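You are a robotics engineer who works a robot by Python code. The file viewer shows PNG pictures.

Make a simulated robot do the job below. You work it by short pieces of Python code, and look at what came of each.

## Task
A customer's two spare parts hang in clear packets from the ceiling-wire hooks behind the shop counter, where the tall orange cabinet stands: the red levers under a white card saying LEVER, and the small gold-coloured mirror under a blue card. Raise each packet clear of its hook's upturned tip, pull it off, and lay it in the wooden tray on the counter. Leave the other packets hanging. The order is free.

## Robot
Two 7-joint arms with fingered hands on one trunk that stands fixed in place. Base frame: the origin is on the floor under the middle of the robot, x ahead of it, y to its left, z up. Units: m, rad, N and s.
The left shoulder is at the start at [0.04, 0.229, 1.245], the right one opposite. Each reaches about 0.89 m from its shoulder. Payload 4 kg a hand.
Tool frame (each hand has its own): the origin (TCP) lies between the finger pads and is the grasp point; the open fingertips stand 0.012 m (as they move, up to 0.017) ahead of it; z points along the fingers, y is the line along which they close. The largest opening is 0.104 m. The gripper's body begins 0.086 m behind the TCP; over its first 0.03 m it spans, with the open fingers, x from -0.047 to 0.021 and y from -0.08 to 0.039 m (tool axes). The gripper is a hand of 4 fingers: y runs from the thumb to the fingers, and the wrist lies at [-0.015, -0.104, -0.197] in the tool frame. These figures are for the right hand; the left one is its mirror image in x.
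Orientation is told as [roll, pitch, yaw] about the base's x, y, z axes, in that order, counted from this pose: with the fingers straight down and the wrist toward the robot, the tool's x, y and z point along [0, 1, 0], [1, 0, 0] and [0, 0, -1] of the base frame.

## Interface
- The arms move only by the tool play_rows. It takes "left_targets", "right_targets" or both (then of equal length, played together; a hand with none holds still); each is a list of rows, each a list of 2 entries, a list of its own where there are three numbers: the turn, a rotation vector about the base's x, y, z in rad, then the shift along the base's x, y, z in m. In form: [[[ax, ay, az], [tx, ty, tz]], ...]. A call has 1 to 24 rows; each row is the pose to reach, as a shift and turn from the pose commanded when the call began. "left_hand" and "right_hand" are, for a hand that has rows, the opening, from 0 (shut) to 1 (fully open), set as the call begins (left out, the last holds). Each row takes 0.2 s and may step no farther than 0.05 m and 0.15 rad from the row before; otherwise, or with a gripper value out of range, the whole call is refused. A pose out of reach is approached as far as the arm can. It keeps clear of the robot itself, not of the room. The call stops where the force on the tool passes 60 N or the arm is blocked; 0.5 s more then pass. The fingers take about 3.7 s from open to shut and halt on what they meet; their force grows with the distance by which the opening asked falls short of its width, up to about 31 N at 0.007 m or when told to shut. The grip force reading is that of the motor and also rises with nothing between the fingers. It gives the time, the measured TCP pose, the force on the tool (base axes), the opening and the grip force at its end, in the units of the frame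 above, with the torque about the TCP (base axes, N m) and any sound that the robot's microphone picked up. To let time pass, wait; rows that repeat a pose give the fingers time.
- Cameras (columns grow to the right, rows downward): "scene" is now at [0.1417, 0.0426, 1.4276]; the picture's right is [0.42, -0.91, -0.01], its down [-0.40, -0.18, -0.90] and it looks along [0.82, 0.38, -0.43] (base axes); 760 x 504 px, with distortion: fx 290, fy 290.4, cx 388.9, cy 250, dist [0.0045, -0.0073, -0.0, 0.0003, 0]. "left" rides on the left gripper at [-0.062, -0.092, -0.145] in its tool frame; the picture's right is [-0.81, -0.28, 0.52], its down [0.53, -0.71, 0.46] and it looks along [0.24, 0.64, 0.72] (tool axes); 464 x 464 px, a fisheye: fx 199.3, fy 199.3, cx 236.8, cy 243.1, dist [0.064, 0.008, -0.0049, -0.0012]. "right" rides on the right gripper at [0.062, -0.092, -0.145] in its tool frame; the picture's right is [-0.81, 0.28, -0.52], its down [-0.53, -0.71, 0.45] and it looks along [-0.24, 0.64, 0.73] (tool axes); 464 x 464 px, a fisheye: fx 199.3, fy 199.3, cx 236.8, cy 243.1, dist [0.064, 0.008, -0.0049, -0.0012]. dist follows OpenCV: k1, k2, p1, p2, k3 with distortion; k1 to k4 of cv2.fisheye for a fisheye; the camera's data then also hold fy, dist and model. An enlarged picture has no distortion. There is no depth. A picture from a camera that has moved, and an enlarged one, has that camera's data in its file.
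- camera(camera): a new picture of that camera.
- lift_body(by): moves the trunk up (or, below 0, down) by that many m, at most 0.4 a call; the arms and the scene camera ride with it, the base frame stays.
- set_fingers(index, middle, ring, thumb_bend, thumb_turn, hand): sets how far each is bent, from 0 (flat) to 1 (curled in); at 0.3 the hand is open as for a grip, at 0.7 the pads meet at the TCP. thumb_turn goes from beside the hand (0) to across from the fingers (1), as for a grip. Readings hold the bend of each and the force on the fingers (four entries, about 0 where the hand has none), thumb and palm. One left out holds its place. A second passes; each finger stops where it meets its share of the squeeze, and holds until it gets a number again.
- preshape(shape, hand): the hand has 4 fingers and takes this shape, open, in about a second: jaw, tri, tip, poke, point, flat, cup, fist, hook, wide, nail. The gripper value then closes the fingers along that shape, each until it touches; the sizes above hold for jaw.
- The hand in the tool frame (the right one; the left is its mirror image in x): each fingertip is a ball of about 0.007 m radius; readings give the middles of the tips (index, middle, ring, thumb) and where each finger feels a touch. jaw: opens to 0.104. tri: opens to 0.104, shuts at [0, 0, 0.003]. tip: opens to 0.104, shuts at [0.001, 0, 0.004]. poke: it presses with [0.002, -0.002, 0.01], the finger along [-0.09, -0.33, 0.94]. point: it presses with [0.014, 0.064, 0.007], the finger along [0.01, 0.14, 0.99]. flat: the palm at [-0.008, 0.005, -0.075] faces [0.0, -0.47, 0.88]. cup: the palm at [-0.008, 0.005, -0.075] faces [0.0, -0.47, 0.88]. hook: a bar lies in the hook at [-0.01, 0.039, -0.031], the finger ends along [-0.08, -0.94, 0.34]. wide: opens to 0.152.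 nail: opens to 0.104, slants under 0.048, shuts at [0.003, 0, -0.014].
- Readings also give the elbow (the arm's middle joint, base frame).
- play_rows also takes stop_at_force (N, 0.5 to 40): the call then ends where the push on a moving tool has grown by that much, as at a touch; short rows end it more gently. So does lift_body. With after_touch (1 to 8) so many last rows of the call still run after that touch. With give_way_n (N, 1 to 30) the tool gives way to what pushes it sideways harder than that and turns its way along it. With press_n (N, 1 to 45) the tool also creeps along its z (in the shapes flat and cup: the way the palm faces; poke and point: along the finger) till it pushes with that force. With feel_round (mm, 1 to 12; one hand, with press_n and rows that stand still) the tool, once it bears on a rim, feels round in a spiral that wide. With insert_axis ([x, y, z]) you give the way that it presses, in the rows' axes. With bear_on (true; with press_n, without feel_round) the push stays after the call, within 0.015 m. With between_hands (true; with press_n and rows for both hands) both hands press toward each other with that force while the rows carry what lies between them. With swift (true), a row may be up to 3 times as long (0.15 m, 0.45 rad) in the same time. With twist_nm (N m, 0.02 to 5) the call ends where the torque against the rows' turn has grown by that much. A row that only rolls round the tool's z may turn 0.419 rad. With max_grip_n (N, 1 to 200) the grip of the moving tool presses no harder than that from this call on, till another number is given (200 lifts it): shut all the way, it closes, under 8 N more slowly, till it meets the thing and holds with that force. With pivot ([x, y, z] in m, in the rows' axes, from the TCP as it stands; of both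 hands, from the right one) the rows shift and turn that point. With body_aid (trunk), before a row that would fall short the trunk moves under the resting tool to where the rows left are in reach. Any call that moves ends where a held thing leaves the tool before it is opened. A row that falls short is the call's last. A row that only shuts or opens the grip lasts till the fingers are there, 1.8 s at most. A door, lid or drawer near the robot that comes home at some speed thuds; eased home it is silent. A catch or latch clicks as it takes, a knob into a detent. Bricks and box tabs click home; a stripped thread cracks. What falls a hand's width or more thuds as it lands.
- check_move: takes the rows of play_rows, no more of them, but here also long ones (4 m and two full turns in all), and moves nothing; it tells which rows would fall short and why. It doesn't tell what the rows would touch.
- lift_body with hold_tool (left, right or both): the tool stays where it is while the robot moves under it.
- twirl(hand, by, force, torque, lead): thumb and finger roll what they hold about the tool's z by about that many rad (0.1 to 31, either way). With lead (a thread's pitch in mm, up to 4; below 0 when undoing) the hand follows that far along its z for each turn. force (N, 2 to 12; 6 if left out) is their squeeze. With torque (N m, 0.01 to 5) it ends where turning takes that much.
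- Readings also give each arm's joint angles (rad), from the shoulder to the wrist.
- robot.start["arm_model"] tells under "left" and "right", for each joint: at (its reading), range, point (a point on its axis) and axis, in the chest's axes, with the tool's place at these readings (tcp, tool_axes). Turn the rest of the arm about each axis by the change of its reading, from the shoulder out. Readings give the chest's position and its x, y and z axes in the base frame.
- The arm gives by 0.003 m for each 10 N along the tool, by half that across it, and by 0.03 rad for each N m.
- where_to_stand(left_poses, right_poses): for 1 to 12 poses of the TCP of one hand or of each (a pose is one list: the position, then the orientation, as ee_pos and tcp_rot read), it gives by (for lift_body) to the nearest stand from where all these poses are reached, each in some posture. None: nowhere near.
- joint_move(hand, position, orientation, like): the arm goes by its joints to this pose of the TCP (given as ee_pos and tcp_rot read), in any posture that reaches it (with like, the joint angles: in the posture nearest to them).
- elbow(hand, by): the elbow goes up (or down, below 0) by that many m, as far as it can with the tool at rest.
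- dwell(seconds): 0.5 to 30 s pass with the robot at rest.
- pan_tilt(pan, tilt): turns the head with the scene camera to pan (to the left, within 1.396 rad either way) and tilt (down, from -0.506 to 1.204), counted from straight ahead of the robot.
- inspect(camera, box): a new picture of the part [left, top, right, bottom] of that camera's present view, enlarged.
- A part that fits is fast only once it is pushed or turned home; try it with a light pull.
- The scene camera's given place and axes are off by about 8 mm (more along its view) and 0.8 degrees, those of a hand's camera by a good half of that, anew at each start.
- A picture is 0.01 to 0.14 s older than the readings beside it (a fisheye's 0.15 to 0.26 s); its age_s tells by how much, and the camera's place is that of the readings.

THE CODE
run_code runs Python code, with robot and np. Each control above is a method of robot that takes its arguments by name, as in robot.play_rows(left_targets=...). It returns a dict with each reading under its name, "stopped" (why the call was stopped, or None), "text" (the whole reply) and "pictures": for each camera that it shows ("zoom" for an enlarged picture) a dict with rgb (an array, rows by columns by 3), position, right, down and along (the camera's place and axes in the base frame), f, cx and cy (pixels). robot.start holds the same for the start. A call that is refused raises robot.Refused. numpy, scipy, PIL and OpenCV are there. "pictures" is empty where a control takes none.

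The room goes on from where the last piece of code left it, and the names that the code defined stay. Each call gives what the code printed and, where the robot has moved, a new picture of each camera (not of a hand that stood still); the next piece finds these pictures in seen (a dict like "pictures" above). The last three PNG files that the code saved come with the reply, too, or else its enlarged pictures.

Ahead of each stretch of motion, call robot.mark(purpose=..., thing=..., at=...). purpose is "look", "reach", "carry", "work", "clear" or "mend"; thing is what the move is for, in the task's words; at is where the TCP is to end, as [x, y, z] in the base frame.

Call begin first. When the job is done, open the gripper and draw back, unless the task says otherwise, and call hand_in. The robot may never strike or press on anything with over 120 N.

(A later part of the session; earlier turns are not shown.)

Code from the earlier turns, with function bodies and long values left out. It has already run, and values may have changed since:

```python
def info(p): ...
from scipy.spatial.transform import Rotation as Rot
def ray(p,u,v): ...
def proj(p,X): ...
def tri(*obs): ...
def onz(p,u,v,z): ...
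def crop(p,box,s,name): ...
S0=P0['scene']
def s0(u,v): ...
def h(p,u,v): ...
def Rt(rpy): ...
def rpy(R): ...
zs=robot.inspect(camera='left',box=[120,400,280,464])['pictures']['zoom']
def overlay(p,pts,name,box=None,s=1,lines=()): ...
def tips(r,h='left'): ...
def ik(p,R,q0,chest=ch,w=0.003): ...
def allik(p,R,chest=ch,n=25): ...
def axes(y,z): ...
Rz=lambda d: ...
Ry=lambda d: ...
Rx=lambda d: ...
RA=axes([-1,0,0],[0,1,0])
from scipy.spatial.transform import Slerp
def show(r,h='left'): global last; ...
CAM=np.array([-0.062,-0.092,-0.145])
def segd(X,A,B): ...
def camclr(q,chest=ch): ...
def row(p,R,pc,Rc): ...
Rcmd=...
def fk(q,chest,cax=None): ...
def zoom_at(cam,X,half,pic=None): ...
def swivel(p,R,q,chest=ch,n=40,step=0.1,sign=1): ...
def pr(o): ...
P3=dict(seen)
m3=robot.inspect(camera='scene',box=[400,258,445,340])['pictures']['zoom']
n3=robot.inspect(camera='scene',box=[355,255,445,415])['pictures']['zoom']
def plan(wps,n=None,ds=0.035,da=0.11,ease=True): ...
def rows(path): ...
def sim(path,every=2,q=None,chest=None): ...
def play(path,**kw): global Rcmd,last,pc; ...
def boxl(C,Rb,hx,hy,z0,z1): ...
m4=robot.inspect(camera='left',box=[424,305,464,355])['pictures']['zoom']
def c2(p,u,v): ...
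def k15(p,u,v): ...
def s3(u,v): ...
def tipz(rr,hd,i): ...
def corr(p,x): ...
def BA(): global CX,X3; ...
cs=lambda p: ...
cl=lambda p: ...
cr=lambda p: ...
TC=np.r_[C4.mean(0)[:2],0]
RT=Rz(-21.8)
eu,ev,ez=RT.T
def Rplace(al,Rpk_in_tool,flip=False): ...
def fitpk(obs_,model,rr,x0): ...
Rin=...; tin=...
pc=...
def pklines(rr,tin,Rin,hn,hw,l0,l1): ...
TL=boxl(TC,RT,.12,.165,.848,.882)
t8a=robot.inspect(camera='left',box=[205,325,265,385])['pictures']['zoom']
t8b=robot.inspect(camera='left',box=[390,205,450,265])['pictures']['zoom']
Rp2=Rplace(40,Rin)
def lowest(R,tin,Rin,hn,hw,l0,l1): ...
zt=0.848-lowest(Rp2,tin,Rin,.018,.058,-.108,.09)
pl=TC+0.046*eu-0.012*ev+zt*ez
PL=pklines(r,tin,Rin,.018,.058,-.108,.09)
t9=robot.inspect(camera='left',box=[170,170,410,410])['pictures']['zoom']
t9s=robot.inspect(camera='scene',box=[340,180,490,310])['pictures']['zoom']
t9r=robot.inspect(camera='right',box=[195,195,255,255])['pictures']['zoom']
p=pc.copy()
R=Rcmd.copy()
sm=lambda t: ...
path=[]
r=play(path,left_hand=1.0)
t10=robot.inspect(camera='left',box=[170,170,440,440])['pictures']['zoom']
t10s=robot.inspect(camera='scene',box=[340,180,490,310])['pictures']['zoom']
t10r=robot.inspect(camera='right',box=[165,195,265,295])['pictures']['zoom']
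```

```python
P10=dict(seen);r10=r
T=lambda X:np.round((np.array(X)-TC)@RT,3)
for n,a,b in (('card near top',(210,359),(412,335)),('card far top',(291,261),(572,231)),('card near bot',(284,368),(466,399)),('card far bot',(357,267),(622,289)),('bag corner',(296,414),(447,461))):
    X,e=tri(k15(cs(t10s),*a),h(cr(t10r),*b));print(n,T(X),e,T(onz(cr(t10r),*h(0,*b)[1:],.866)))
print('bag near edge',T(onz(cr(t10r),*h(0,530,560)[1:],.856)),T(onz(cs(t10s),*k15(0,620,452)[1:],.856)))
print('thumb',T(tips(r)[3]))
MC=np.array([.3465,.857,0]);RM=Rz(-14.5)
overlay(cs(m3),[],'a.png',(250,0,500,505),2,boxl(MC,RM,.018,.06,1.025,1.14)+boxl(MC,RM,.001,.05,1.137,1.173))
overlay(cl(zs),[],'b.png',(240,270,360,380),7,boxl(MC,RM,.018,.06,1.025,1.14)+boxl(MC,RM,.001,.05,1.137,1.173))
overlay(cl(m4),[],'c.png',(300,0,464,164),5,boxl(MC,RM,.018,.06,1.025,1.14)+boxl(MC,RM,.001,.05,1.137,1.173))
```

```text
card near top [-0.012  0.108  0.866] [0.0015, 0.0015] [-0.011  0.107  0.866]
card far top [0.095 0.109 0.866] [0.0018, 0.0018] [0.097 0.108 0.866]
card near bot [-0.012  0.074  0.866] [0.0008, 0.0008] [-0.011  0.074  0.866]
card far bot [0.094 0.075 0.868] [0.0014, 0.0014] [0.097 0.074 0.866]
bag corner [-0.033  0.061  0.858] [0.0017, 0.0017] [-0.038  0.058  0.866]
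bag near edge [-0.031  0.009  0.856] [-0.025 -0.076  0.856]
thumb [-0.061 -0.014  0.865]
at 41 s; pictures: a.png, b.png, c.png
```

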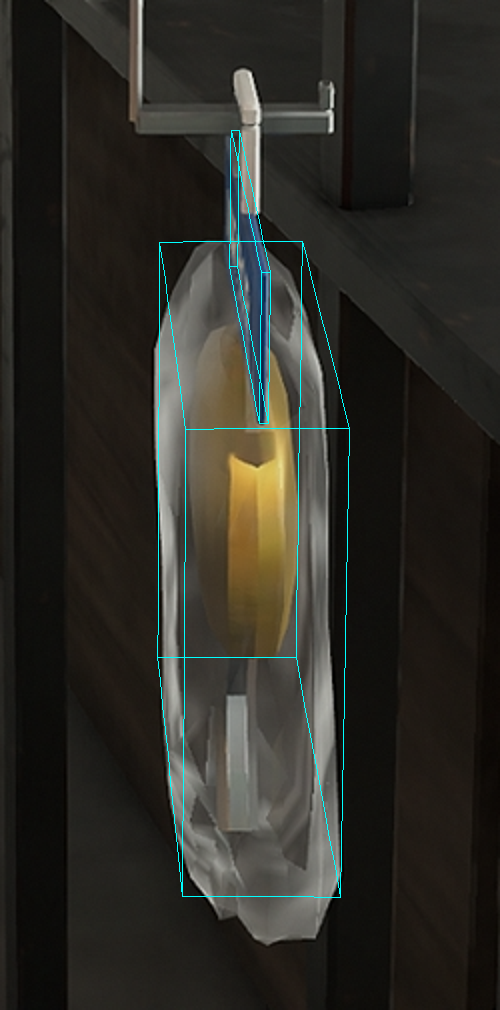

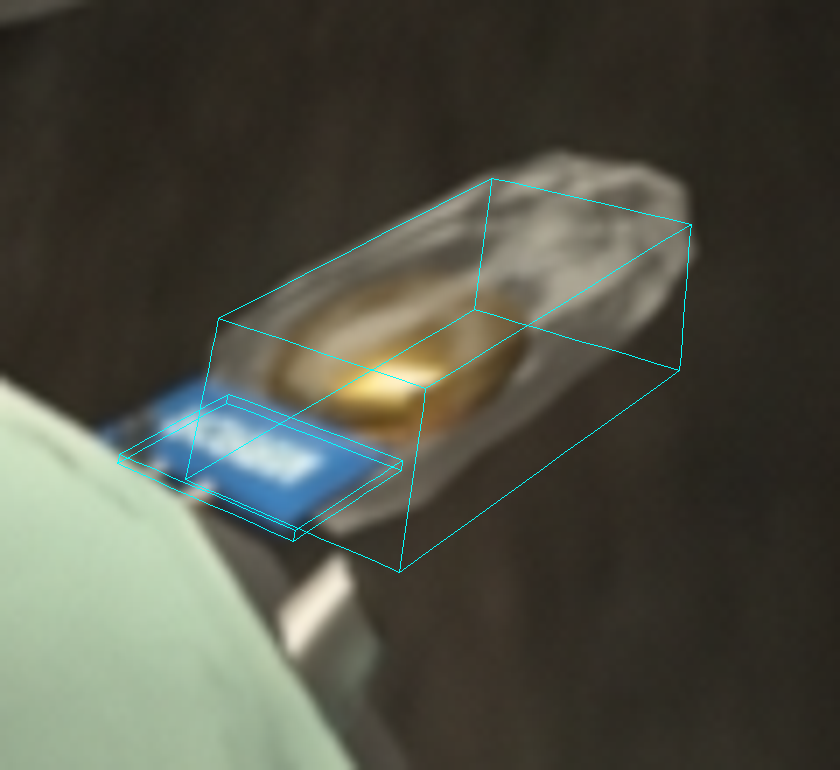

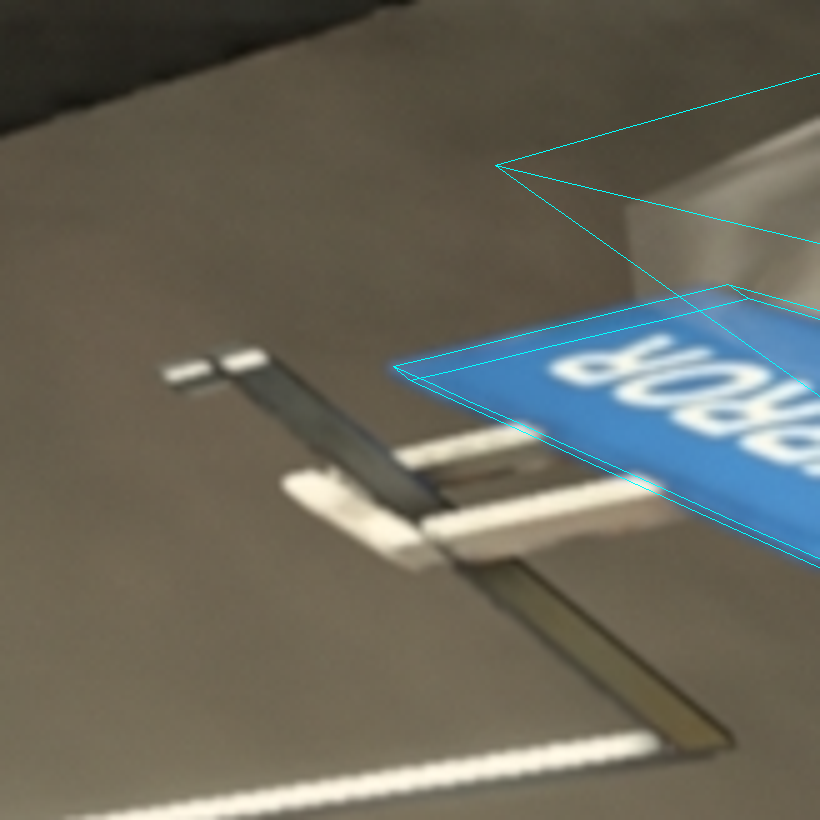

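```python
print('lever bottom',T(onz(cs(t10s),*k15(0,765,330)[1:],.866)),T(onz(cl(t10),*h(0,468,195)[1:],.866)))
print('rims',T(tri(k15(cs(t10s),873,280),k15(cl(t8b),921-696,287))[0]),T(tri(h(cr(t10r),535,96),k15(cl(t8a),328,290))[0]))
toff=tips(r)[3]-np.array(r['left_ee_pos'])
th=lambda u,v,z=0.864:(TC+u*eu+v*ev+z*ez-toff,Rcmd.copy())
path=plan([th(-0.06,0.085,.868),th(-0.04,0.128,.867),th(0.003,0.134)],n=11)
push=th(0.011,0.076)
print(robot.check_move(left_targets=rows(path+[push]))['text']);q=sim(path+[push],4)
robot.mark(purpose="reach",thing="the top end of the red lever packet in the tray",at=path[-1][0].tolist())
r=play(path);print(r['stopped'],T(tips(r)[3]),r['left_contact_force'],r['left_finger forces'])
robot.mark(purpose="work",thing="slide the red lever packet over to make room for the mirror",at=push[0].tolist())
r=play(plan([push],n=8));show(r);print(T(tips(r)[3]))
t11=robot.inspect(camera='left',box=[170,140,440,410])['pictures']['zoom']
t11s=robot.inspect(camera='scene',box=[340,180,490,310])['pictures']['zoom']
t11r=robot.inspect(camera='right',box=[165,195,265,295])['pictures']['zoom']
overlay(cl(t11),[],'a.png',None,2,TL);overlay(cs(t11s),[],'b.png',None,1.5);overlay(cr(t11r),[],'c.png',None,2,TL)
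```

```text
lever bottom [ 0.082 -0.122  0.866] [-0.024 -0.116  0.866]
rims [ 0.115 -0.166  0.881] [0.127 0.167 0.873]
every row is in reach
left fingertips at the last pose, as now bent (base frame): [[0.896, -0.071, 0.952], [0.9, -0.054, 0.954], [0.899, -0.039, 0.96], [0.824, -0.037, 0.864]]
3 [ 0.778 -0.044  0.914] [ 1.36  0.18 -1.44  1.28 -0.16 -0.95  1.33] el [0.39 0.26 0.96] wr [ 0.56 -0.01  0.96] 0.094 0.0
7 [0.83  0.017 0.913] [ 1.38  0.23 -1.43  1.12 -0.16 -0.73  1.34] el [0.39 0.28 0.97] wr [0.61 0.06 0.96] 0.094 0.0
11 [ 0.858 -0.05   0.91 ] [ 1.4  -0.05 -1.43  0.7  -0.21 -0.61  1.39] el [0.39 0.18 0.98] wr [ 0.64 -0.01  0.96] 0.094 0.0
None [0.001 0.133 0.865] [-0.1, -0.7, 0.2] [0.0, 0.1, 0.0, 0.1, 0.0, 0.0]
stopped: None
time 47.8
left_ee_pos [0.8592, -0.0475, 0.9085]
left_tcp_rot [0.291, -0.857, -0.371]
left_contact_force [2.0, 3.1, 0.9]
left_torque [0.12, 0.0, -0.19]
left_opening 0.096
left_gripper_force 0.1
left_shape jaw
left_bend [0.31, 0.3, 0.3, 0.34, 0.99]
left_finger forces [0.0, 0.0, 0.1, 0.0, 3.4, 0.0]
left_fingertips [[-0.006, 0.0596, 0.0021], [0.0117, 0.0584, 0.0049], [0.0274, 0.0604, -0.0005], [0.003, -0.0585, 0.0017]]
left_touch [None, None, None, [-0.0066, -0.0553, -0.0195]]
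left_joint angles [1.391, -0.049, -1.396, 0.705, -0.225, -0.6, 1.367]
left_elbow [0.3766, 0.1811, 0.9786]
left joints allow a turn about the tool's z of [0.524, -0.349]
trunk travel left (down, up) [-0.239, 0.268]
chest position [0.0138, -0.0003, 1.0343]
head pan, tilt [-0.099, 0.499]
[0.011 0.082 0.864]
at 48 s; pictures: scene, left, a.png, b.png, c.png
```

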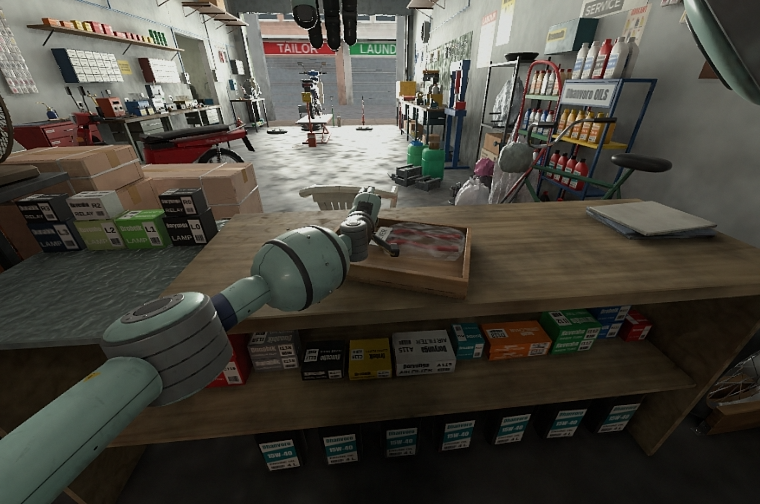

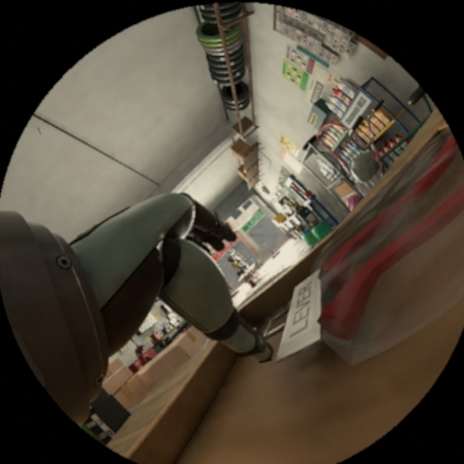

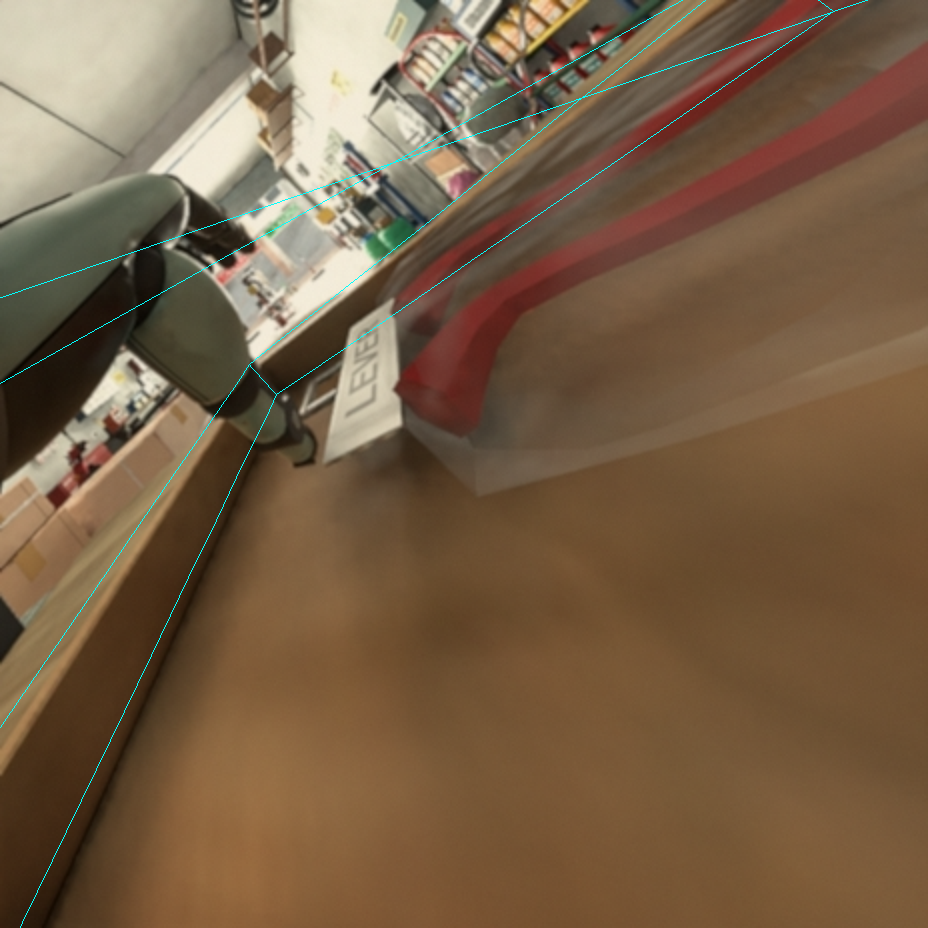

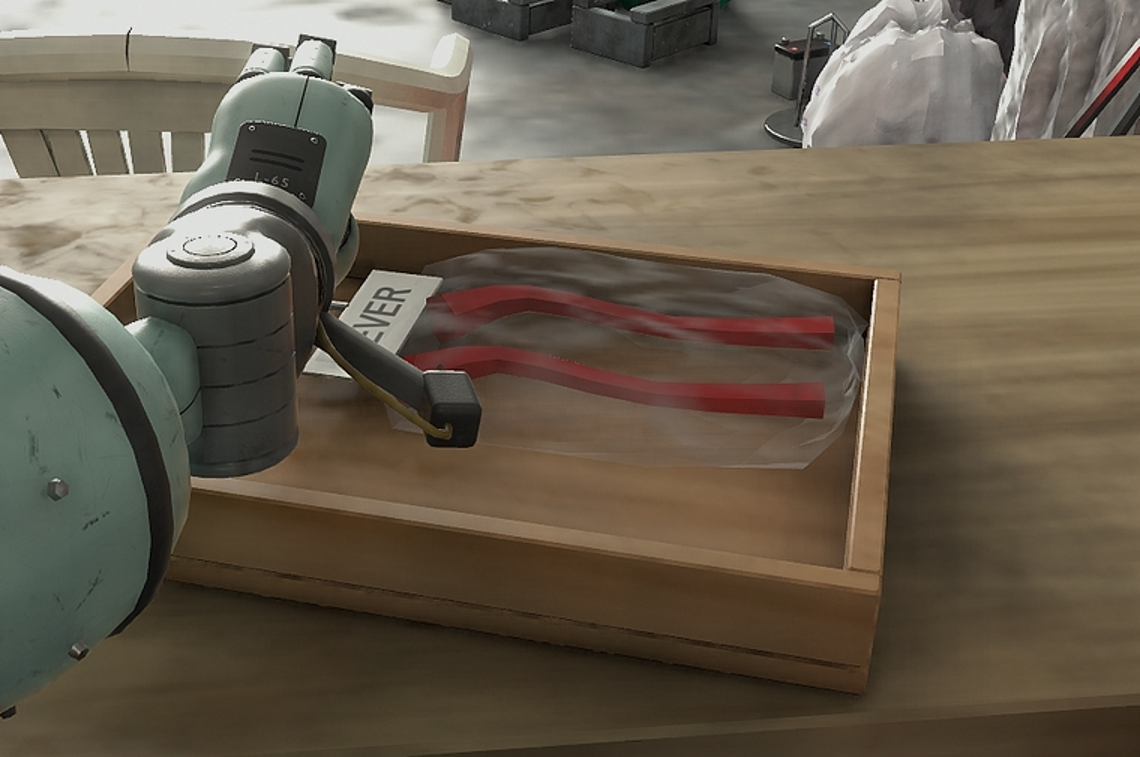

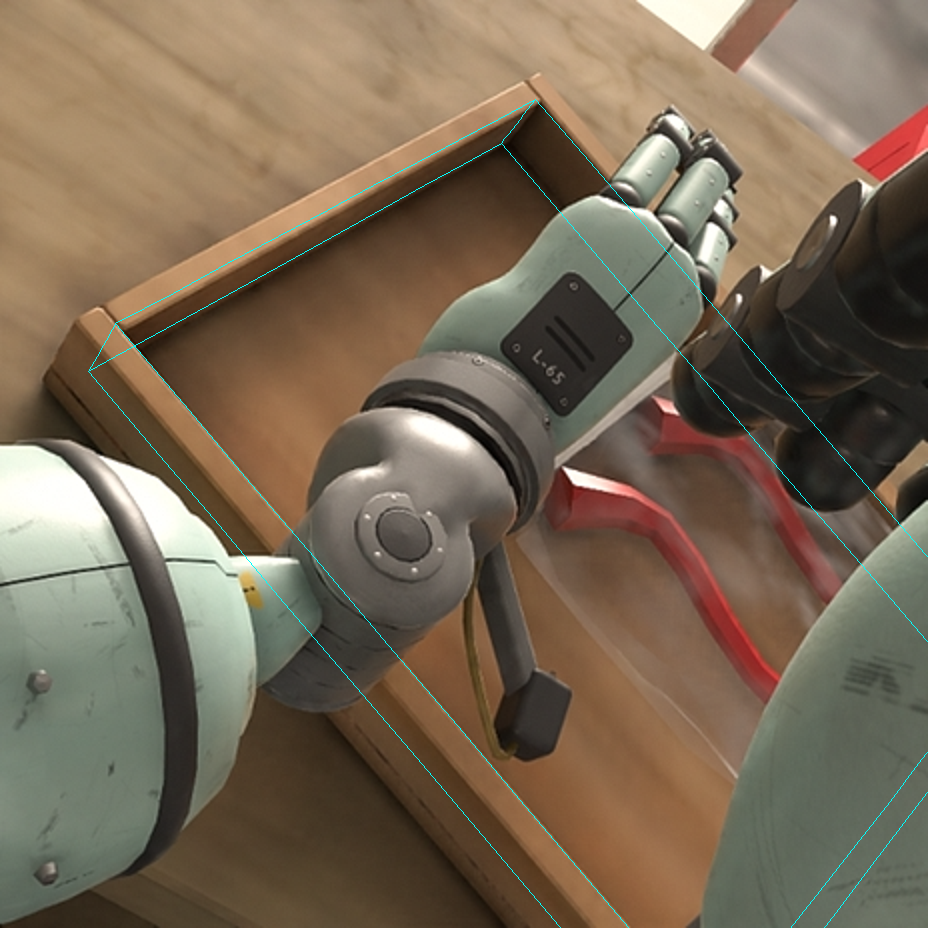

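```python
P11=dict(seen);r11=r
robot.mark(purpose="look",thing="the gold mirror packet and its neighbours",at=pc.tolist())
r=robot.pan_tilt(pan=1.2,tilt=0.15);last=r
m12=robot.inspect(camera='scene',box=[340,200,400,290])['pictures']['zoom']
n12=robot.inspect(camera='scene',box=[290,190,410,380])['pictures']['zoom']
crop(m12,(200,0,560,505),2,'a.png');crop(n12,(200,0,560,505),2,'b.png')
```

```text
at 51 s; pictures: scene, a.png, b.png
```

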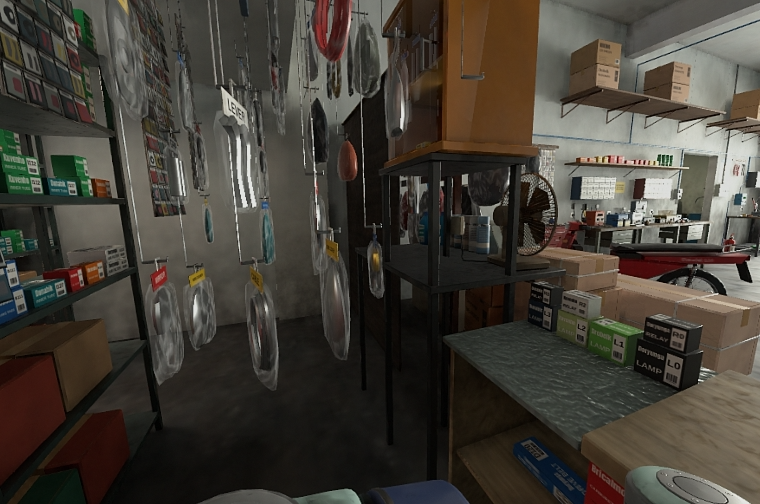

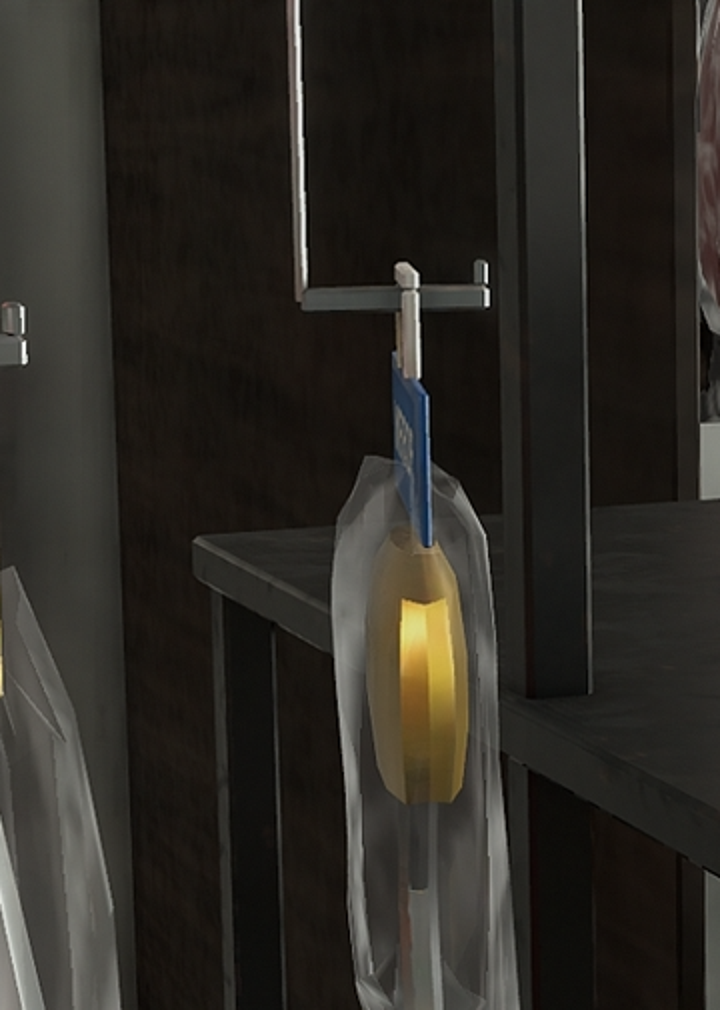

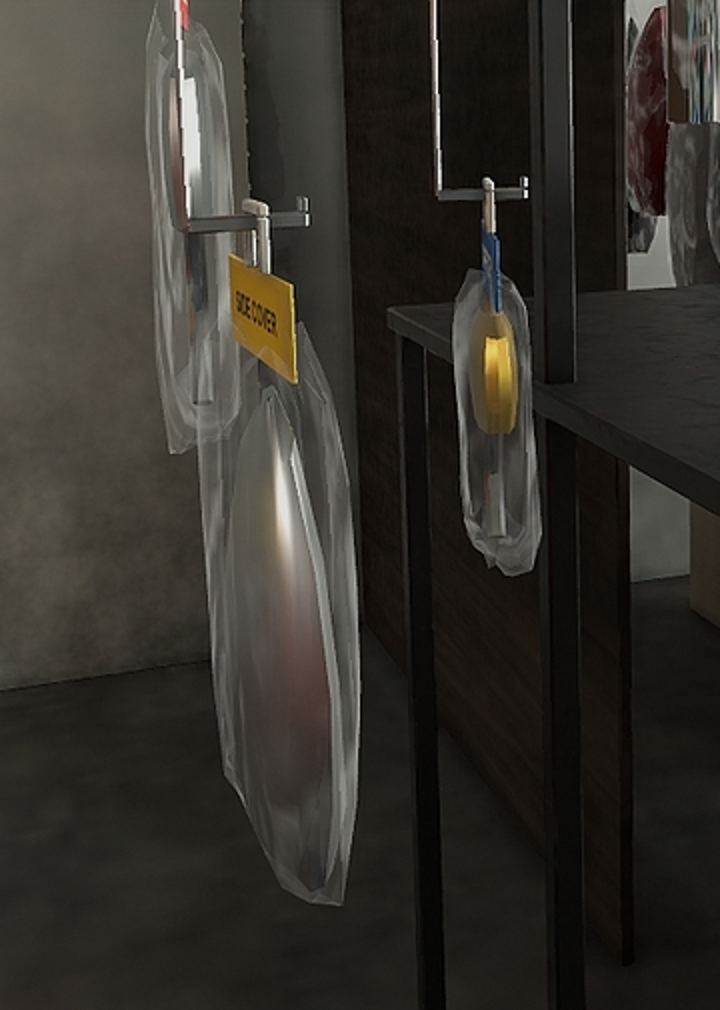

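```python
P12=dict(seen)
for n,a,b,c in (('wire',(237,120),(302,298),(878,296)),('tip',(426,83),(481,261),(671,150)),('barend',(431,120),(487,296),(697,145)),('card nt',(365,273),(426,394),None),('card nb',(361,422),(430,545),None),('card ft',(328,133),(394,353),(760,147)),('bag bot',(400,940),None,None)):
    if b is None: continue
    o=[c2(cs(m3),*a),c2(cs(m12),*b)]
    print('M',n,tri(*o),tri(*o,h(cl(m4),*c)) if c else '')
for n,a,b in (('M bag bot',(525,501),(527,574)),('wire',(173,246),(188,226)),('tip',(297,209),(303,199)),('card nt',(288,348),(291,284)),('card nb',(290,448),(296,382)),('card ft',(214,229),(230,255)),('bag near bot',(325,977),(343,905)),('bag far bot',(197,760),(225,775))):
    print(n,tri(c2(cs(n3),*a),c2(cs(n12),*b)))
S12=cs(P12['scene']);S3=cs(P3['scene'])
print('table corner',tri((S12,433,289),(S3,476,320),(cs(S0),181,280)))
print('glass corner',tri((S12,443,337),(S3,484,365),(cs(S0),210,322)))
print('box',tri((S12,686,331),(S3,728,400)))
```

```text
M wire (array([0.322 , 0.8673, 1.1909]), [0.0, 0.0]) (array([0.3213, 0.8652, 1.1912]), [0.0004, 0.0002, 0.0003])
M tip (array([0.3658, 0.8593, 1.1987]), [0.0001, 0.0001]) (array([0.3647, 0.8567, 1.1988]), [0.0008, 0.0004, 0.001])
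M barend (array([0.3666, 0.8574, 1.1901]), [0.0001, 0.0001]) (array([0.3642, 0.8515, 1.1914]), [0.0008, 0.0009, 0.0006])
M card nt (array([0.3349, 0.8112, 1.1718]), [0.0002, 0.0002]) 
M card nb (array([0.3347, 0.8114, 1.1362]), [0.0005, 0.0005]) 
M card ft (array([0.3573, 0.9055, 1.1724]), [0.0001, 0.0001]) (array([0.3591, 0.9102, 1.1716]), [0.0008, 0.0004, 0.0007])
M bag bot (array([0.3527, 0.8288, 0.9936]), [0.0, 0.0])
wire (array([0.1728, 0.6958, 1.1967]), [0.0002, 0.0002])
tip (array([0.218 , 0.6985, 1.2049]), [0.0001, 0.0001])
card nt (array([0.2019, 0.6436, 1.1789]), [0.0002, 0.0002])
card nb (array([0.2017, 0.6417, 1.1434]), [0.0001, 0.0001])
card ft (array([0.1963, 0.7503, 1.1786]), [0.0, 0.0])
bag near bot (array([0.2058, 0.6183, 0.9509]), [0.0001, 0.0001])
bag far bot (array([0.1806, 0.7359, 0.9546]), [0.0002, 0.0002])
table corner (array([0.5609, 0.9126, 0.9728]), [0.0025, 0.0027, 0.0047])
glass corner (array([0.5806, 0.8772, 0.8154]), [0.0015, 0.0007, 0.0019])
box (array([0.9157, 0.4388, 0.967 ]), [0.0152, 0.0152])
at 51 s; pictures: none, as the robot has not moved
```

```python
MC=np.array([.346,.858,0]);RM=Rz(-13.5);mn,mw,_=RM.T
PS2=35
Rgm=RM@Rx(PS2)@RA
gm=MC-0.027*mw+1.044*ez
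prem=gm-0.085*Rgm[:,2]+0.006*mn
def boxd(X,C,Rb,hs): 
    d=np.abs(Rb.T@(X-C))-hs;return np.linalg.norm(np.maximum(d,0))+min(d.max(),0)
OB={'sidecover':(np.array([.199,.697,1.08]),Rz(3),np.array([.022,.08,.13])),
    'counter':(np.array([.87,0,.42]),np.eye(3),np.array([.3,.9,.42])),
    'tray':(TC+.86*ez,RT,np.array([.132,.177,.022])),
    'table':(np.array([.85,1.3,.5]),np.eye(3),np.array([.32,.43,.5])),
    'boxes':(np.array([.95,.62,.9]),np.eye(3),np.array([.08,.25,.09])),
    'mirror':(MC+1.085*ez,RM,np.array([.02,.063,.092]))}
def body(q,chest,op=0.075):
    a,b,c=fk(q,chest);o=op/2
    S=[(c[1]+(c[3]-c[1])*t,.05) for t in(.3,.6)]+[(c[3],.06),(c[5],.06)]+[(c[4]+(c[5]-c[4])*t,.06) for t in(.2,.45)]
    for p,rr in(([0,-o-.008,.003],.011),([0,-o-.004,-.04],.014),([-.006,o+.008,.003],.01),([.028,o+.008,0],.01),([-.01,o+.016,-.03],.012),([.035,o+.016,-.03],.012),([-.005,.04,-.065],.02),([.03,.04,-.065],.02),([.01,-.01,-.1],.04),([.012,-.06,-.14],.04),(CAM,.02)):
        S.append((a+b@np.array(p),rr))
    return S
def clear(path,q=None,extra=None,skip=()):
    q=np.array(last['left_joint angles'] if q is None else q);chest=np.array(last['chest position']);out={k:(9,0) for k in OB if k not in skip}
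    for i,(p,R) in enumerate(path):
        q,e=ik(p,R,q,chest);S=body(q,chest)+([(p+R@x,0) for x in extra] if extra is not None else [])
        for k in out:
            d=min(boxd(X,*OB[k])-rr for X,rr in S)
            if d<out[k][0]: out[k]=(round(float(d),3),i)
    print(out)
sl=Slerp([0,1],Rot.from_matrix([Rcmd,Rgm]));print(np.degrees(Rot.from_matrix(Rgm@Rcmd.T).magnitude()))
W=[(pc+0.02*ev-0.03*eu+0.06*ez,Rcmd),(np.array([.77,.28,1.03]),sl(.4).as_matrix()),(np.array([.56,.58,1.0]),sl(.78).as_matrix()),(np.array([.385,.70,.975]),sl(.97).as_matrix()),(prem,Rgm)]
path=plan(W,n=32);q=sim(path,3);clear(path)
print('elbow down first')
o=swivel(*W[0],last['left_joint angles'],np.array(last['chest position']),sign=-1,step=.3,n=10);pr(o)
qd=min(o,key=lambda a:a[1][2])[0]
q=sim(path[3:],4,q=qd);clear(path[3:],qd)
```

```text
136.27897194741274
2 [ 0.839 -0.025  0.966] [ 1.46  0.1  -1.38  0.99 -0.05 -0.74  1.22] el [0.4  0.23 1.  ] wr [0.62 0.01 1.01] 0.094 0.0
5 [0.82  0.036 0.995] [ 1.37  0.27 -1.32  1.25 -0.37 -0.87  1.45] el [0.39 0.29 0.97] wr [0.6  0.06 1.  ] 0.094 0.0
8 [0.802 0.141 1.018] [ 1.25  0.47 -1.26  1.4  -0.75 -0.98  1.77] el [0.36 0.36 0.94] wr [0.59 0.14 0.96] 0.094 0.0
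11 [0.776 0.261 1.03 ] [ 1.16  0.61 -1.22  1.38 -1.09 -1.16  2.16] el [0.33 0.4  0.92] wr [0.59 0.22 0.92] 0.094 0.0
14 [0.729 0.369 1.026] [ 1.06  0.72 -1.18  1.35 -1.25 -1.39  2.46] el [0.3  0.43 0.91] wr [0.58 0.29 0.88] 0.094 0.0
17 [0.657 0.473 1.015] [ 0.95  0.83 -1.09  1.33 -1.29 -1.64  2.7 ] el [0.26 0.46 0.9 ] wr [0.56 0.36 0.85] 0.094 0.0
20 [0.577 0.564 1.002] [ 0.83  0.93 -0.98  1.32 -1.23 -1.86  2.92] el [0.23 0.49 0.89] wr [0.54 0.42 0.83] 0.094 0.0
23 [0.491 0.63  0.988] [ 0.41  0.76 -0.22  1.4  -1.53 -1.7   3.  ] el [0.18 0.46 0.81] wr [0.5  0.47 0.83] 0.094 0.0014
26 [0.408 0.681 0.976] [ 0.24  0.64  0.17  1.56 -1.57 -1.61  3.  ] el [0.14 0.44 0.78] wr [0.45 0.5  0.85] 0.094 0.019
29 [0.353 0.733 0.983] [ 0.21  0.56  0.43  1.62 -1.57 -1.45  3.  ] el [0.14 0.42 0.76] wr [0.41 0.54 0.87] 0.094 0.0279
31 [0.329 0.763 0.995] [ 0.24  0.54  0.56  1.62 -1.57 -1.33  3.  ] el [0.14 0.42 0.76] wr [0.39 0.57 0.89] 0.094 0.0285
{'sidecover': (0.032, 31), 'counter': (-0.048, 17), 'tray': (-0.001, 0), 'table': (0.192, 31), 'boxes': (0.107, 13), 'mirror': (0.027, 31)}
elbow down first
   [ 1.47  0.12 -1.39  1.01 -0.04 -0.75  1.22] [0.4  0.24 1.  ] 0.094 0.0
   [ 1.36  0.09 -1.18  1.01 -0.11 -0.74  1.05] [0.39 0.23 0.97] 0.094 0.0
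   [ 1.27  0.04 -0.97  1.01 -0.18 -0.72  0.88] [0.39 0.22 0.94] 0.094 0.0
   [ 1.19 -0.03 -0.76  1.01 -0.24 -0.7   0.71] [0.38 0.2  0.92] 0.094 0.0
   [ 1.12 -0.11 -0.56  1.01 -0.31 -0.67  0.53] [0.37 0.17 0.91] 0.094 0.0
   [ 1.07 -0.21 -0.36  1.01 -0.36 -0.63  0.34] [0.36 0.15 0.9 ] 0.094 0.0
   [ 1.04 -0.31 -0.17  1.01 -0.4  -0.58  0.15] [0.35 0.12 0.89] 0.094 0.0
3 [0.814 0.067 1.004] [ 0.84 -0.29 -0.05  1.31 -0.57 -0.37  0.26] el [0.32 0.13 0.83] wr [0.59 0.08 0.99] 0.094 0.0
7 [0.786 0.222 1.028] [ 0.76 -0.31  0.31  1.4  -0.6   0.11  0.29] el [0.3  0.13 0.81] wr [0.59 0.19 0.93] 0.094 0.0
11 [0.729 0.369 1.026] [ 0.78 -0.27  0.61  1.35 -0.42  0.55  0.31] el [0.3  0.15 0.81] wr [0.58 0.29 0.88] 0.094 0.0
15 [0.631 0.506 1.011] [ 0.78 -0.18  0.83  1.33 -0.2   0.82  0.43] el [0.31 0.19 0.8 ] wr [0.55 0.38 0.84] 0.094 0.0
19 [0.521 0.61  0.994] [ 0.81 -0.11  1.01  1.36 -0.    0.91  0.54] el [0.31 0.21 0.8 ] wr [0.51 0.46 0.83] 0.094 0.0
23 [0.408 0.681 0.976] [ 0.82 -0.08  1.18  1.48  0.16  0.85  0.63] el [0.31 0.23 0.8 ] wr [0.45 0.51 0.83] 0.094 0.0
27 [0.34  0.749 0.989] [0.87 0.05 1.28 1.51 0.25 0.71 0.64] el [0.32 0.27 0.82] wr [0.4  0.58 0.86] 0.094 0.0
28 [0.329 0.763 0.995] [0.88 0.08 1.29 1.51 0.25 0.69 0.64] el [0.32 0.29 0.82] wr [0.4  0.59 0.87] 0.094 0.0
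{'sidecover': (0.037, 28), 'counter': (-0.048, 14), 'tray': (0.046, 0), 'table': (0.183, 28), 'boxes': (0.107, 10), 'mirror': (0.023, 28)}
at 51 s; pictures: none, as the robot has not moved
```

```python
WR=np.array([.015,-.104,-.197])
W0=(pc+0.02*ev-0.03*eu+0.065*ez,Rcmd.copy())
Rflat=RM@Rx(12)@RA
sl=Slerp([0,1],Rot.from_matrix([Rcmd,Rflat]))
def atw(w,R): return (np.array(w)-R@WR,R)
R4=Rz(-18)@Rx(30)@RA
W=[atw([.585,.20,1.02],sl(.42).as_matrix()),atw([.52,.40,.985],sl(.82).as_matrix()),(np.array([.385,.715,1.0]),R4)]
sv=(pc,Rcmd);pc,Rcmd=W0
path=plan(W,n=24)
print(max(np.linalg.norm(path[i+1][0]-path[i][0]) for i in range(23)),max(Rot.from_matrix(path[i+1][1]@path[i][1].T).magnitude() for i in range(23)))
pc,Rcmd=path[-1];path2=plan([(prem,Rgm),(gm,Rgm),(gm+.055*mn+.011*ez,Rgm)],n=12)
pc,Rcmd=sv
for qd in (o[5][0],o[6][0]):
    q=sim(path+path2,4,q=qd);clear(path+path2[:4],qd);clear(path+path2,qd)
```

```text
0.0514675000338938 0.13778211656939449
3 [0.825 0.083 1.044] [ 0.97 -0.16 -0.21  1.28 -0.61 -0.57  0.51] el [0.35 0.17 0.86] wr [0.6  0.09 1.04] 0.094 0.0
7 [0.784 0.23  1.112] [ 0.89 -0.25  0.12  1.45 -1.24 -0.34  1.01] el [0.33 0.15 0.84] wr [0.58 0.17 1.03] 0.094 0.0001
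11 [0.708 0.394 1.117] [ 0.8   0.02  0.07  1.51 -1.79 -0.68  1.96] el [0.32 0.24 0.81] wr [0.57 0.26 1.  ] 0.094 0.0
15 [0.583 0.55  1.099] [ 0.71  0.14  0.26  1.61 -1.85 -0.94  2.29] el [0.29 0.28 0.79] wr [0.53 0.36 0.98] 0.094 0.0
19 [0.469 0.656 1.059] [ 0.59  0.25  0.45  1.63 -1.83 -1.07  2.66] el [0.26 0.33 0.77] wr [0.48 0.46 0.95] 0.094 0.0
23 [0.385 0.715 1.   ] [ 0.33  0.48  0.43  1.6  -1.61 -1.36  3.  ] el [0.17 0.4  0.76] wr [0.43 0.53 0.89] 0.094 0.001
27 [0.331 0.756 0.995] [ 0.23  0.53  0.55  1.63 -1.57 -1.33  3.  ] el [0.14 0.42 0.76] wr [0.39 0.57 0.89] 0.094 0.0238
31 [0.338 0.831 1.041] [ 0.41  0.63  0.63  1.44 -1.57 -1.16  3.  ] el [0.18 0.45 0.8 ] wr [0.39 0.64 0.94] 0.094 0.0334
35 [0.393 0.819 1.055] [ 0.54  0.67  0.45  1.32 -1.57 -1.26  3.  ] el [0.21 0.45 0.82] wr [0.44 0.62 0.95] 0.094 0.0366
{'sidecover': (0.033, 27), 'counter': (0.055, 11), 'tray': (0.058, 0), 'table': (0.184, 23), 'boxes': (0.143, 10), 'mirror': (0.029, 27)}
{'sidecover': (0.032, 28), 'counter': (0.055, 11), 'tray': (0.058, 0), 'table': (0.131, 35), 'boxes': (0.143, 10), 'mirror': (-0.027, 35)}
3 [0.825 0.083 1.044] [ 0.95 -0.29 -0.03  1.28 -0.58 -0.49  0.28] el [0.34 0.13 0.86] wr [0.6  0.09 1.04] 0.094 0.0
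7 [0.784 0.23  1.112] [ 0.93 -0.4   0.33  1.45 -1.19 -0.17  0.76] el [0.33 0.1  0.86] wr [0.58 0.17 1.03] 0.094 0.0002
11 [0.708 0.394 1.117] [ 0.8  -0.02  0.12  1.51 -1.85 -0.64  1.98] el [0.32 0.23 0.81] wr [0.57 0.26 1.  ] 0.094 0.0
15 [0.583 0.55  1.099] [ 0.72  0.1   0.3   1.61 -1.89 -0.9   2.3 ] el [0.3  0.27 0.79] wr [0.53 0.36 0.98] 0.094 0.0
19 [0.469 0.656 1.059] [ 0.61  0.22  0.48  1.63 -1.87 -1.03  2.67] el [0.26 0.32 0.77] wr [0.48 0.46 0.95] 0.094 0.0
23 [0.385 0.715 1.   ] [ 0.34  0.48  0.43  1.6  -1.61 -1.35  3.  ] el [0.17 0.4  0.76] wr [0.43 0.53 0.89] 0.094 0.001
27 [0.331 0.756 0.995] [ 0.23  0.53  0.55  1.63 -1.57 -1.33  3.  ] el [0.14 0.42 0.76] wr [0.39 0.57 0.89] 0.094 0.0238
31 [0.338 0.831 1.041] [ 0.41  0.63  0.63  1.44 -1.57 -1.16  3.  ] el [0.18 0.45 0.8 ] wr [0.39 0.64 0.94] 0.094 0.0334
35 [0.393 0.819 1.055] [ 0.54  0.67  0.45  1.32 -1.57 -1.26  3.  ] el [0.21 0.45 0.82] wr [0.44 0.62 0.95] 0.094 0.0366
{'sidecover': (0.033, 27), 'counter': (0.055, 11), 'tray': (0.058, 0), 'table': (0.184, 23), 'boxes': (0.143, 10), 'mirror': (0.029, 27)}
{'sidecover': (0.032, 28), 'counter': (0.055, 11), 'tray': (0.058, 0), 'table': (0.131, 35), 'boxes': (0.143, 10), 'mirror': (-0.027, 35)}
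at 51 s; pictures: none, as the robot has not moved
```

```python
chest=np.array(last['chest position'])
qa,e=ik(*W0,np.array(last['left_joint angles']),chest)
Wm=atw([.535,.345,1.02],sl(.76).as_matrix())
qb,e=ik(*Wm,np.array([0.95,0.0,0.7,1.6,0.6,0.7,-0.3]),chest);print(Wm[0],np.round(qb,2),e)
for t in np.linspace(0,1,9):
    q=qa+(qb-qa)*t;a,b,c=fk(q,chest);S=body(q,chest,.104)
    print(np.round(a,2),round(np.linalg.norm(a-(W0[0]+(Wm[0]-W0[0])*t)),2),np.round(c[3],2),np.round(c[5],2),{k:round(min(boxd(X,*OB[k])-rr for X,rr in S),3).item() for k in('counter','tray','boxes')})
sv=(pc,Rcmd);pc,Rcmd=Wm
Wn=[(np.array([.47,.655,1.06]),Rz(-24)@Rx(20)@RA),(np.array([.37,.725,1.0]),Rz(-16)@Rx(32)@RA),(prem,Rgm)]
path=plan(Wn,n=16);pc,Rcmd=path[-1];path2=plan([(gm,Rgm),(gm+.055*mn+.011*ez,Rgm)],n=8)
pc,Rcmd=sv
q=sim(path+path2,4,q=qb);clear(path,qb);clear(path2,q)
print('all elbows at the halfway pose');allik(Wm[0],Wm[1],chest,n=10)
```

```text
[0.57832184 0.53186391 1.1342589 ] [ 0.98 -0.29  0.72  1.64  0.57  0.56 -0.54] 2.62221463646262e-05
[ 0.84 -0.02  0.97] 0.0 [0.4  0.24 1.  ] [0.62 0.02 1.02] {'counter': 0.077, 'tray': 0.035, 'boxes': 0.357}
[ 0.8  -0.1   1.04] 0.16 [0.4  0.22 0.99] [ 0.6  -0.    1.07] {'counter': 0.131, 'tray': 0.094, 'boxes': 0.38}
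[ 0.76 -0.13  1.13] 0.28 [0.39 0.21 0.97] [0.59 0.   1.11] {'counter': 0.144, 'tray': 0.18, 'boxes': 0.392}
[ 0.73 -0.11  1.23] 0.35 [0.39 0.2  0.96] [0.58 0.03 1.15] {'counter': 0.153, 'tray': 0.21, 'boxes': 0.395}
[ 0.71 -0.03  1.31] 0.38 [0.38 0.19 0.94] [0.57 0.08 1.17] {'counter': 0.152, 'tray': 0.223, 'boxes': 0.385}
[0.7  0.1  1.35] 0.36 [0.38 0.18 0.92] [0.57 0.15 1.17] {'counter': 0.147, 'tray': 0.228, 'boxes': 0.353}
[0.68 0.25 1.33] 0.28 [0.37 0.17 0.9 ] [0.57 0.22 1.14] {'counter': 0.13, 'tray': 0.231, 'boxes': 0.31}
[0.64 0.41 1.26] 0.16 [0.36 0.16 0.88] [0.56 0.28 1.09] {'counter': 0.109, 'tray': 0.234, 'boxes': 0.278}
[0.58 0.53 1.13] 0.0 [0.34 0.15 0.86] [0.54 0.34 1.02] {'counter': 0.091, 'tray': 0.249, 'boxes': 0.26}
3 [0.536 0.588 1.104] [ 0.96 -0.22  0.79  1.63  0.67  0.64 -0.38] el [0.34 0.17 0.85] wr [0.52 0.39 1.  ] 0.094 0.0
7 [0.466 0.658 1.057] [ 0.95 -0.14  0.92  1.65  0.81  0.69 -0.2 ] el [0.34 0.2  0.84] wr [0.49 0.45 0.97] 0.094 0.0
11 [0.385 0.714 1.004] [0.71 0.05 0.95 1.59 0.81 0.8  0.13] el [0.29 0.27 0.78] wr [0.44 0.53 0.89] 0.094 0.0
15 [0.329 0.763 0.995] [0.63 0.2  1.01 1.51 0.82 0.84 0.27] el [0.26 0.32 0.77] wr [0.4  0.59 0.87] 0.094 0.0
19 [0.337 0.829 1.039] [0.75 0.39 0.99 1.28 0.83 0.82 0.28] el [0.27 0.38 0.82] wr [0.4  0.66 0.91] 0.094 0.0
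23 [0.393 0.819 1.055] [0.86 0.41 0.89 1.12 0.77 0.94 0.29] el [0.3  0.39 0.85] wr [0.46 0.65 0.93] 0.094 0.0
{'sidecover': (0.037, 15), 'counter': (0.079, 10), 'tray': (0.253, 0), 'table': (0.181, 13), 'boxes': (0.277, 0), 'mirror': (0.023, 14)}
{'sidecover': (0.038, 0), 'counter': (0.083, 7), 'tray': (0.453, 7), 'table': (0.112, 7), 'boxes': (0.351, 7), 'mirror': (-0.028, 7)}
all elbows at the halfway pose
   [ 2.   -0.4   2.22  1.64 -1.46  1.11  0.78] elb [0.36 0.12 1.15] wr [0.54 0.34 1.02]
at 51 s; pictures: none, as the robot has not moved
```

```python
from scipy.optimize import minimize
def jl(qa,qb,n=9): return [fk(qa+(qb-qa)*t,chest) for t in np.linspace(0,1,n)]
def dev(J):
    P=np.array([j[0] for j in J]);t=np.linspace(0,1,len(P))[:,None]
    return np.linalg.norm(P-(P[0]+(P[-1]-P[0])*t),axis=1).max(),np.linalg.norm(np.diff(P,axis=0),axis=1).sum(),sum(Rot.from_matrix(J[i+1][1]@J[i][1].T).magnitude() for i in range(len(J)-1))
tgt=(np.array([.56,.56,1.10]),sl(.8).as_matrix())
def cost(qb):
    J=jl(qa,qb,7);d,Ln,An=dev(J);a,b,c=J[-1]
    zmin=min(min(j[0][2] for j in J[1:])-0.975,0);wz=min(min(j[2][5][2] for j in J)-0.98,0)
    return Ln+np.linalg.norm(a-tgt[0])+0.15*(An+Rot.from_matrix(b@tgt[1].T).magnitude())+30*max(d-0.14,0)**2*10+300*zmin**2+300*wz**2
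bd=[(0.5,1.5),(-.3,.5),(-.3,1),(0.8,1.7),(-1,1.6),(0.35,1.2),(-1.2,1.2)]
s=minimize(cost,[1.0,-.2,0.2,1.1,0,.4,0],bounds=bd,method='SLSQP');qb=s.x;print(np.round(qb,2),s.fun,dev(jl(qa,qb)))
for a,b,c in jl(qa,qb): print(np.round(a,2),np.round(c[3],2),np.round(c[5],2),np.round(b[:,2],2),np.round(b[:,1],2))
```

```text
[ 0.9   0.5  -0.3   1.24 -0.51  0.35  1.19] 1.069471405624079 (np.float64(0.06250640357040053), np.float64(0.31926093858313576), 0.8496633081389682)
[ 0.84 -0.02  0.97] [0.4  0.24 1.  ] [0.62 0.02 1.02] [ 0.78  0.   -0.63] [ 0.61 -0.23  0.76]
[ 0.84 -0.01  0.98] [0.39 0.26 0.98] [0.63 0.05 1.02] [ 0.79 -0.12 -0.6 ] [ 0.57 -0.21  0.8 ]
[0.84 0.   1.  ] [0.39 0.28 0.96] [0.63 0.08 1.02] [ 0.81 -0.23 -0.54] [ 0.51 -0.18  0.84]
[0.84 0.03 1.01] [0.38 0.29 0.94] [0.64 0.12 1.01] [ 0.83 -0.31 -0.47] [ 0.45 -0.14  0.88]
[0.84 0.07 1.03] [0.37 0.31 0.92] [0.64 0.17 1.01] [ 0.85 -0.37 -0.39] [ 0.37 -0.11  0.92]
[0.83 0.11 1.04] [0.36 0.33 0.91] [0.64 0.22 1.  ] [ 0.87 -0.4  -0.3 ] [ 0.29 -0.09  0.95]
[0.82 0.16 1.05] [0.34 0.35 0.89] [0.63 0.27 0.99] [ 0.89 -0.41 -0.21] [ 0.2  -0.08  0.98]
[0.8  0.22 1.06] [0.33 0.37 0.88] [0.62 0.32 0.99] [ 0.9  -0.41 -0.14] [ 0.11 -0.09  0.99]
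[0.78 0.27 1.07] [0.31 0.39 0.86] [0.6  0.37 0.98] [ 0.92 -0.39 -0.07] [ 0.02 -0.12  0.99]
at 51 s; pictures: none, as the robot has not moved
```

```python
sv=(pc,Rcmd)
cands=[[0.92,0.35,-0.05,1.3,-0.3,0.42,0.85],[0.93,0.25,0.15,1.35,-0.2,0.45,0.65],[0.93,0.2,0.3,1.42,0.0,0.5,0.45]]
for qb in map(np.array,cands):
    J=jl(qa,qb);a,b,c=J[-1];print('---',qb,np.round(dev(J),2),np.round(a,2),np.round(c[5],2),np.round(b[:,2],2),np.round(b[:,1],2))
    print([np.round(j[0],2).tolist() for j in J])
    print({k:round(min(boxd(X,*OB[k])-rr for t in np.linspace(0,1,9) for X,rr in body(qa+(qb-qa)*t,chest,.104)),3).item() for k in('counter','tray','boxes','sidecover')})
    pc,Rcmd=a,b
    path=plan([(np.array([.51,.655,1.07]),Rz(-28)@Rx(18)@Ry(12)@RA)]+Wn[1:],n=20);q=sim(path,5,q=qb);clear(path,qb)
pc,Rcmd=sv
```

```text
--- [ 0.92  0.35 -0.05  1.3  -0.3   0.42  0.85] [0.11 0.44 1.25] [0.74 0.3  1.18] [0.6  0.37 1.02] [ 0.91 -0.3   0.29] [-0.29  0.05  0.96]
[[0.84, -0.02, 0.97], [0.83, -0.03, 1.0], [0.83, -0.02, 1.03], [0.83, 0.0, 1.06], [0.82, 0.04, 1.09], [0.82, 0.09, 1.12], [0.8, 0.16, 1.15], [0.78, 0.23, 1.17], [0.74, 0.3, 1.18]]
{'counter': 0.071, 'tray': 0.035, 'boxes': 0.174, 'sidecover': 0.246}
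4 [0.697 0.43  1.16 ] [ 0.84  0.12  0.38  1.35 -0.22  0.49  0.63] el [0.32 0.28 0.82] wr [0.58 0.4  0.97] 0.094 0.0
9 [0.591 0.581 1.109] [ 0.98 -0.16  0.9   1.47 -0.06  0.56  0.37] el [0.35 0.2  0.85] wr [0.54 0.43 0.96] 0.094 0.0
14 [0.448 0.687 1.034] [ 1.06 -0.15  1.22  1.57  0.13  0.61  0.38] el [0.36 0.2  0.87] wr [0.48 0.49 0.93] 0.094 0.0
19 [0.329 0.763 0.995] [0.89 0.08 1.29 1.51 0.25 0.68 0.65] el [0.32 0.29 0.82] wr [0.4  0.59 0.87] 0.094 0.0
{'sidecover': (0.037, 19), 'counter': (0.046, 5), 'tray': (0.245, 0), 'table': (0.182, 18), 'boxes': (0.179, 1), 'mirror': (0.023, 19)}
--- [ 0.93  0.25  0.15  1.35 -0.2   0.45  0.65] [0.15 0.57 1.53] [0.7  0.37 1.23] [0.58 0.39 1.04] [ 0.87 -0.11  0.48] [-0.47  0.16  0.87]
[[0.84, -0.02, 0.97], [0.83, -0.04, 1.01], [0.82, -0.04, 1.05], [0.82, -0.01, 1.1], [0.81, 0.03, 1.14], [0.8, 0.1, 1.18], [0.78, 0.18, 1.21], [0.75, 0.27, 1.23], [0.7, 0.37, 1.23]]
{'counter': 0.077, 'tray': 0.035, 'boxes': 0.217, 'sidecover': 0.273}
4 [0.662 0.475 1.18 ] [ 0.89  0.05  0.5   1.37 -0.12  0.55  0.47] el [0.34 0.26 0.84] wr [0.57 0.41 0.99] 0.094 0.0
9 [0.567 0.604 1.107] [ 1.03 -0.17  0.96  1.48  0.04  0.59  0.26] el [0.35 0.19 0.87] wr [0.54 0.43 0.97] 0.094 0.0
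14 [0.434 0.693 1.024] [ 1.   -0.13  1.2   1.57  0.22  0.63  0.37] el [0.35 0.21 0.85] wr [0.47 0.5  0.91] 0.094 0.0
19 [0.329 0.763 0.995] [0.86 0.09 1.26 1.51 0.31 0.69 0.6 ] el [0.31 0.29 0.82] wr [0.4  0.59 0.87] 0.094 0.0
{'sidecover': (0.037, 19), 'counter': (0.053, 5), 'tray': (0.275, 10), 'table': (0.182, 16), 'boxes': (0.226, 3), 'mirror': (0.023, 19)}
--- [0.93 0.2  0.3  1.42 0.   0.5  0.45] [0.19 0.7  1.85] [0.65 0.44 1.26] [0.56 0.41 1.05] [0.77 0.07 0.63] [-0.63  0.24  0.74]
[[0.84, -0.02, 0.97], [0.83, -0.05, 1.01], [0.82, -0.05, 1.07], [0.81, -0.02, 1.12], [0.8, 0.03, 1.18], [0.78, 0.12, 1.23], [0.75, 0.22, 1.26], [0.71, 0.33, 1.27], [0.65, 0.44, 1.26]]
{'counter': 0.077, 'tray': 0.035, 'boxes': 0.234, 'sidecover': 0.286}
4 [0.618 0.522 1.186] [0.92 0.02 0.58 1.41 0.07 0.6  0.31] el [0.34 0.25 0.84] wr [0.56 0.42 1.  ] 0.094 0.0
9 [0.541 0.626 1.096] [ 1.04 -0.17  0.98  1.5   0.22  0.6   0.12] el [0.36 0.2  0.87] wr [0.53 0.44 0.97] 0.094 0.0
14 [0.42  0.699 1.016] [ 0.93 -0.09  1.14  1.57  0.37  0.66  0.31] el [0.33 0.23 0.83] wr [0.46 0.51 0.9 ] 0.094 0.0
19 [0.329 0.763 0.995] [0.8  0.11 1.2  1.51 0.44 0.72 0.51] el [0.3  0.29 0.8 ] wr [0.4  0.59 0.87] 0.094 0.0
{'sidecover': (0.037, 19), 'counter': (0.061, 6), 'tray': (0.281, 9), 'table': (0.182, 15), 'boxes': (0.249, 2), 'mirror': (0.023, 19)}
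at 51 s; pictures: none, as the robot has not moved
```

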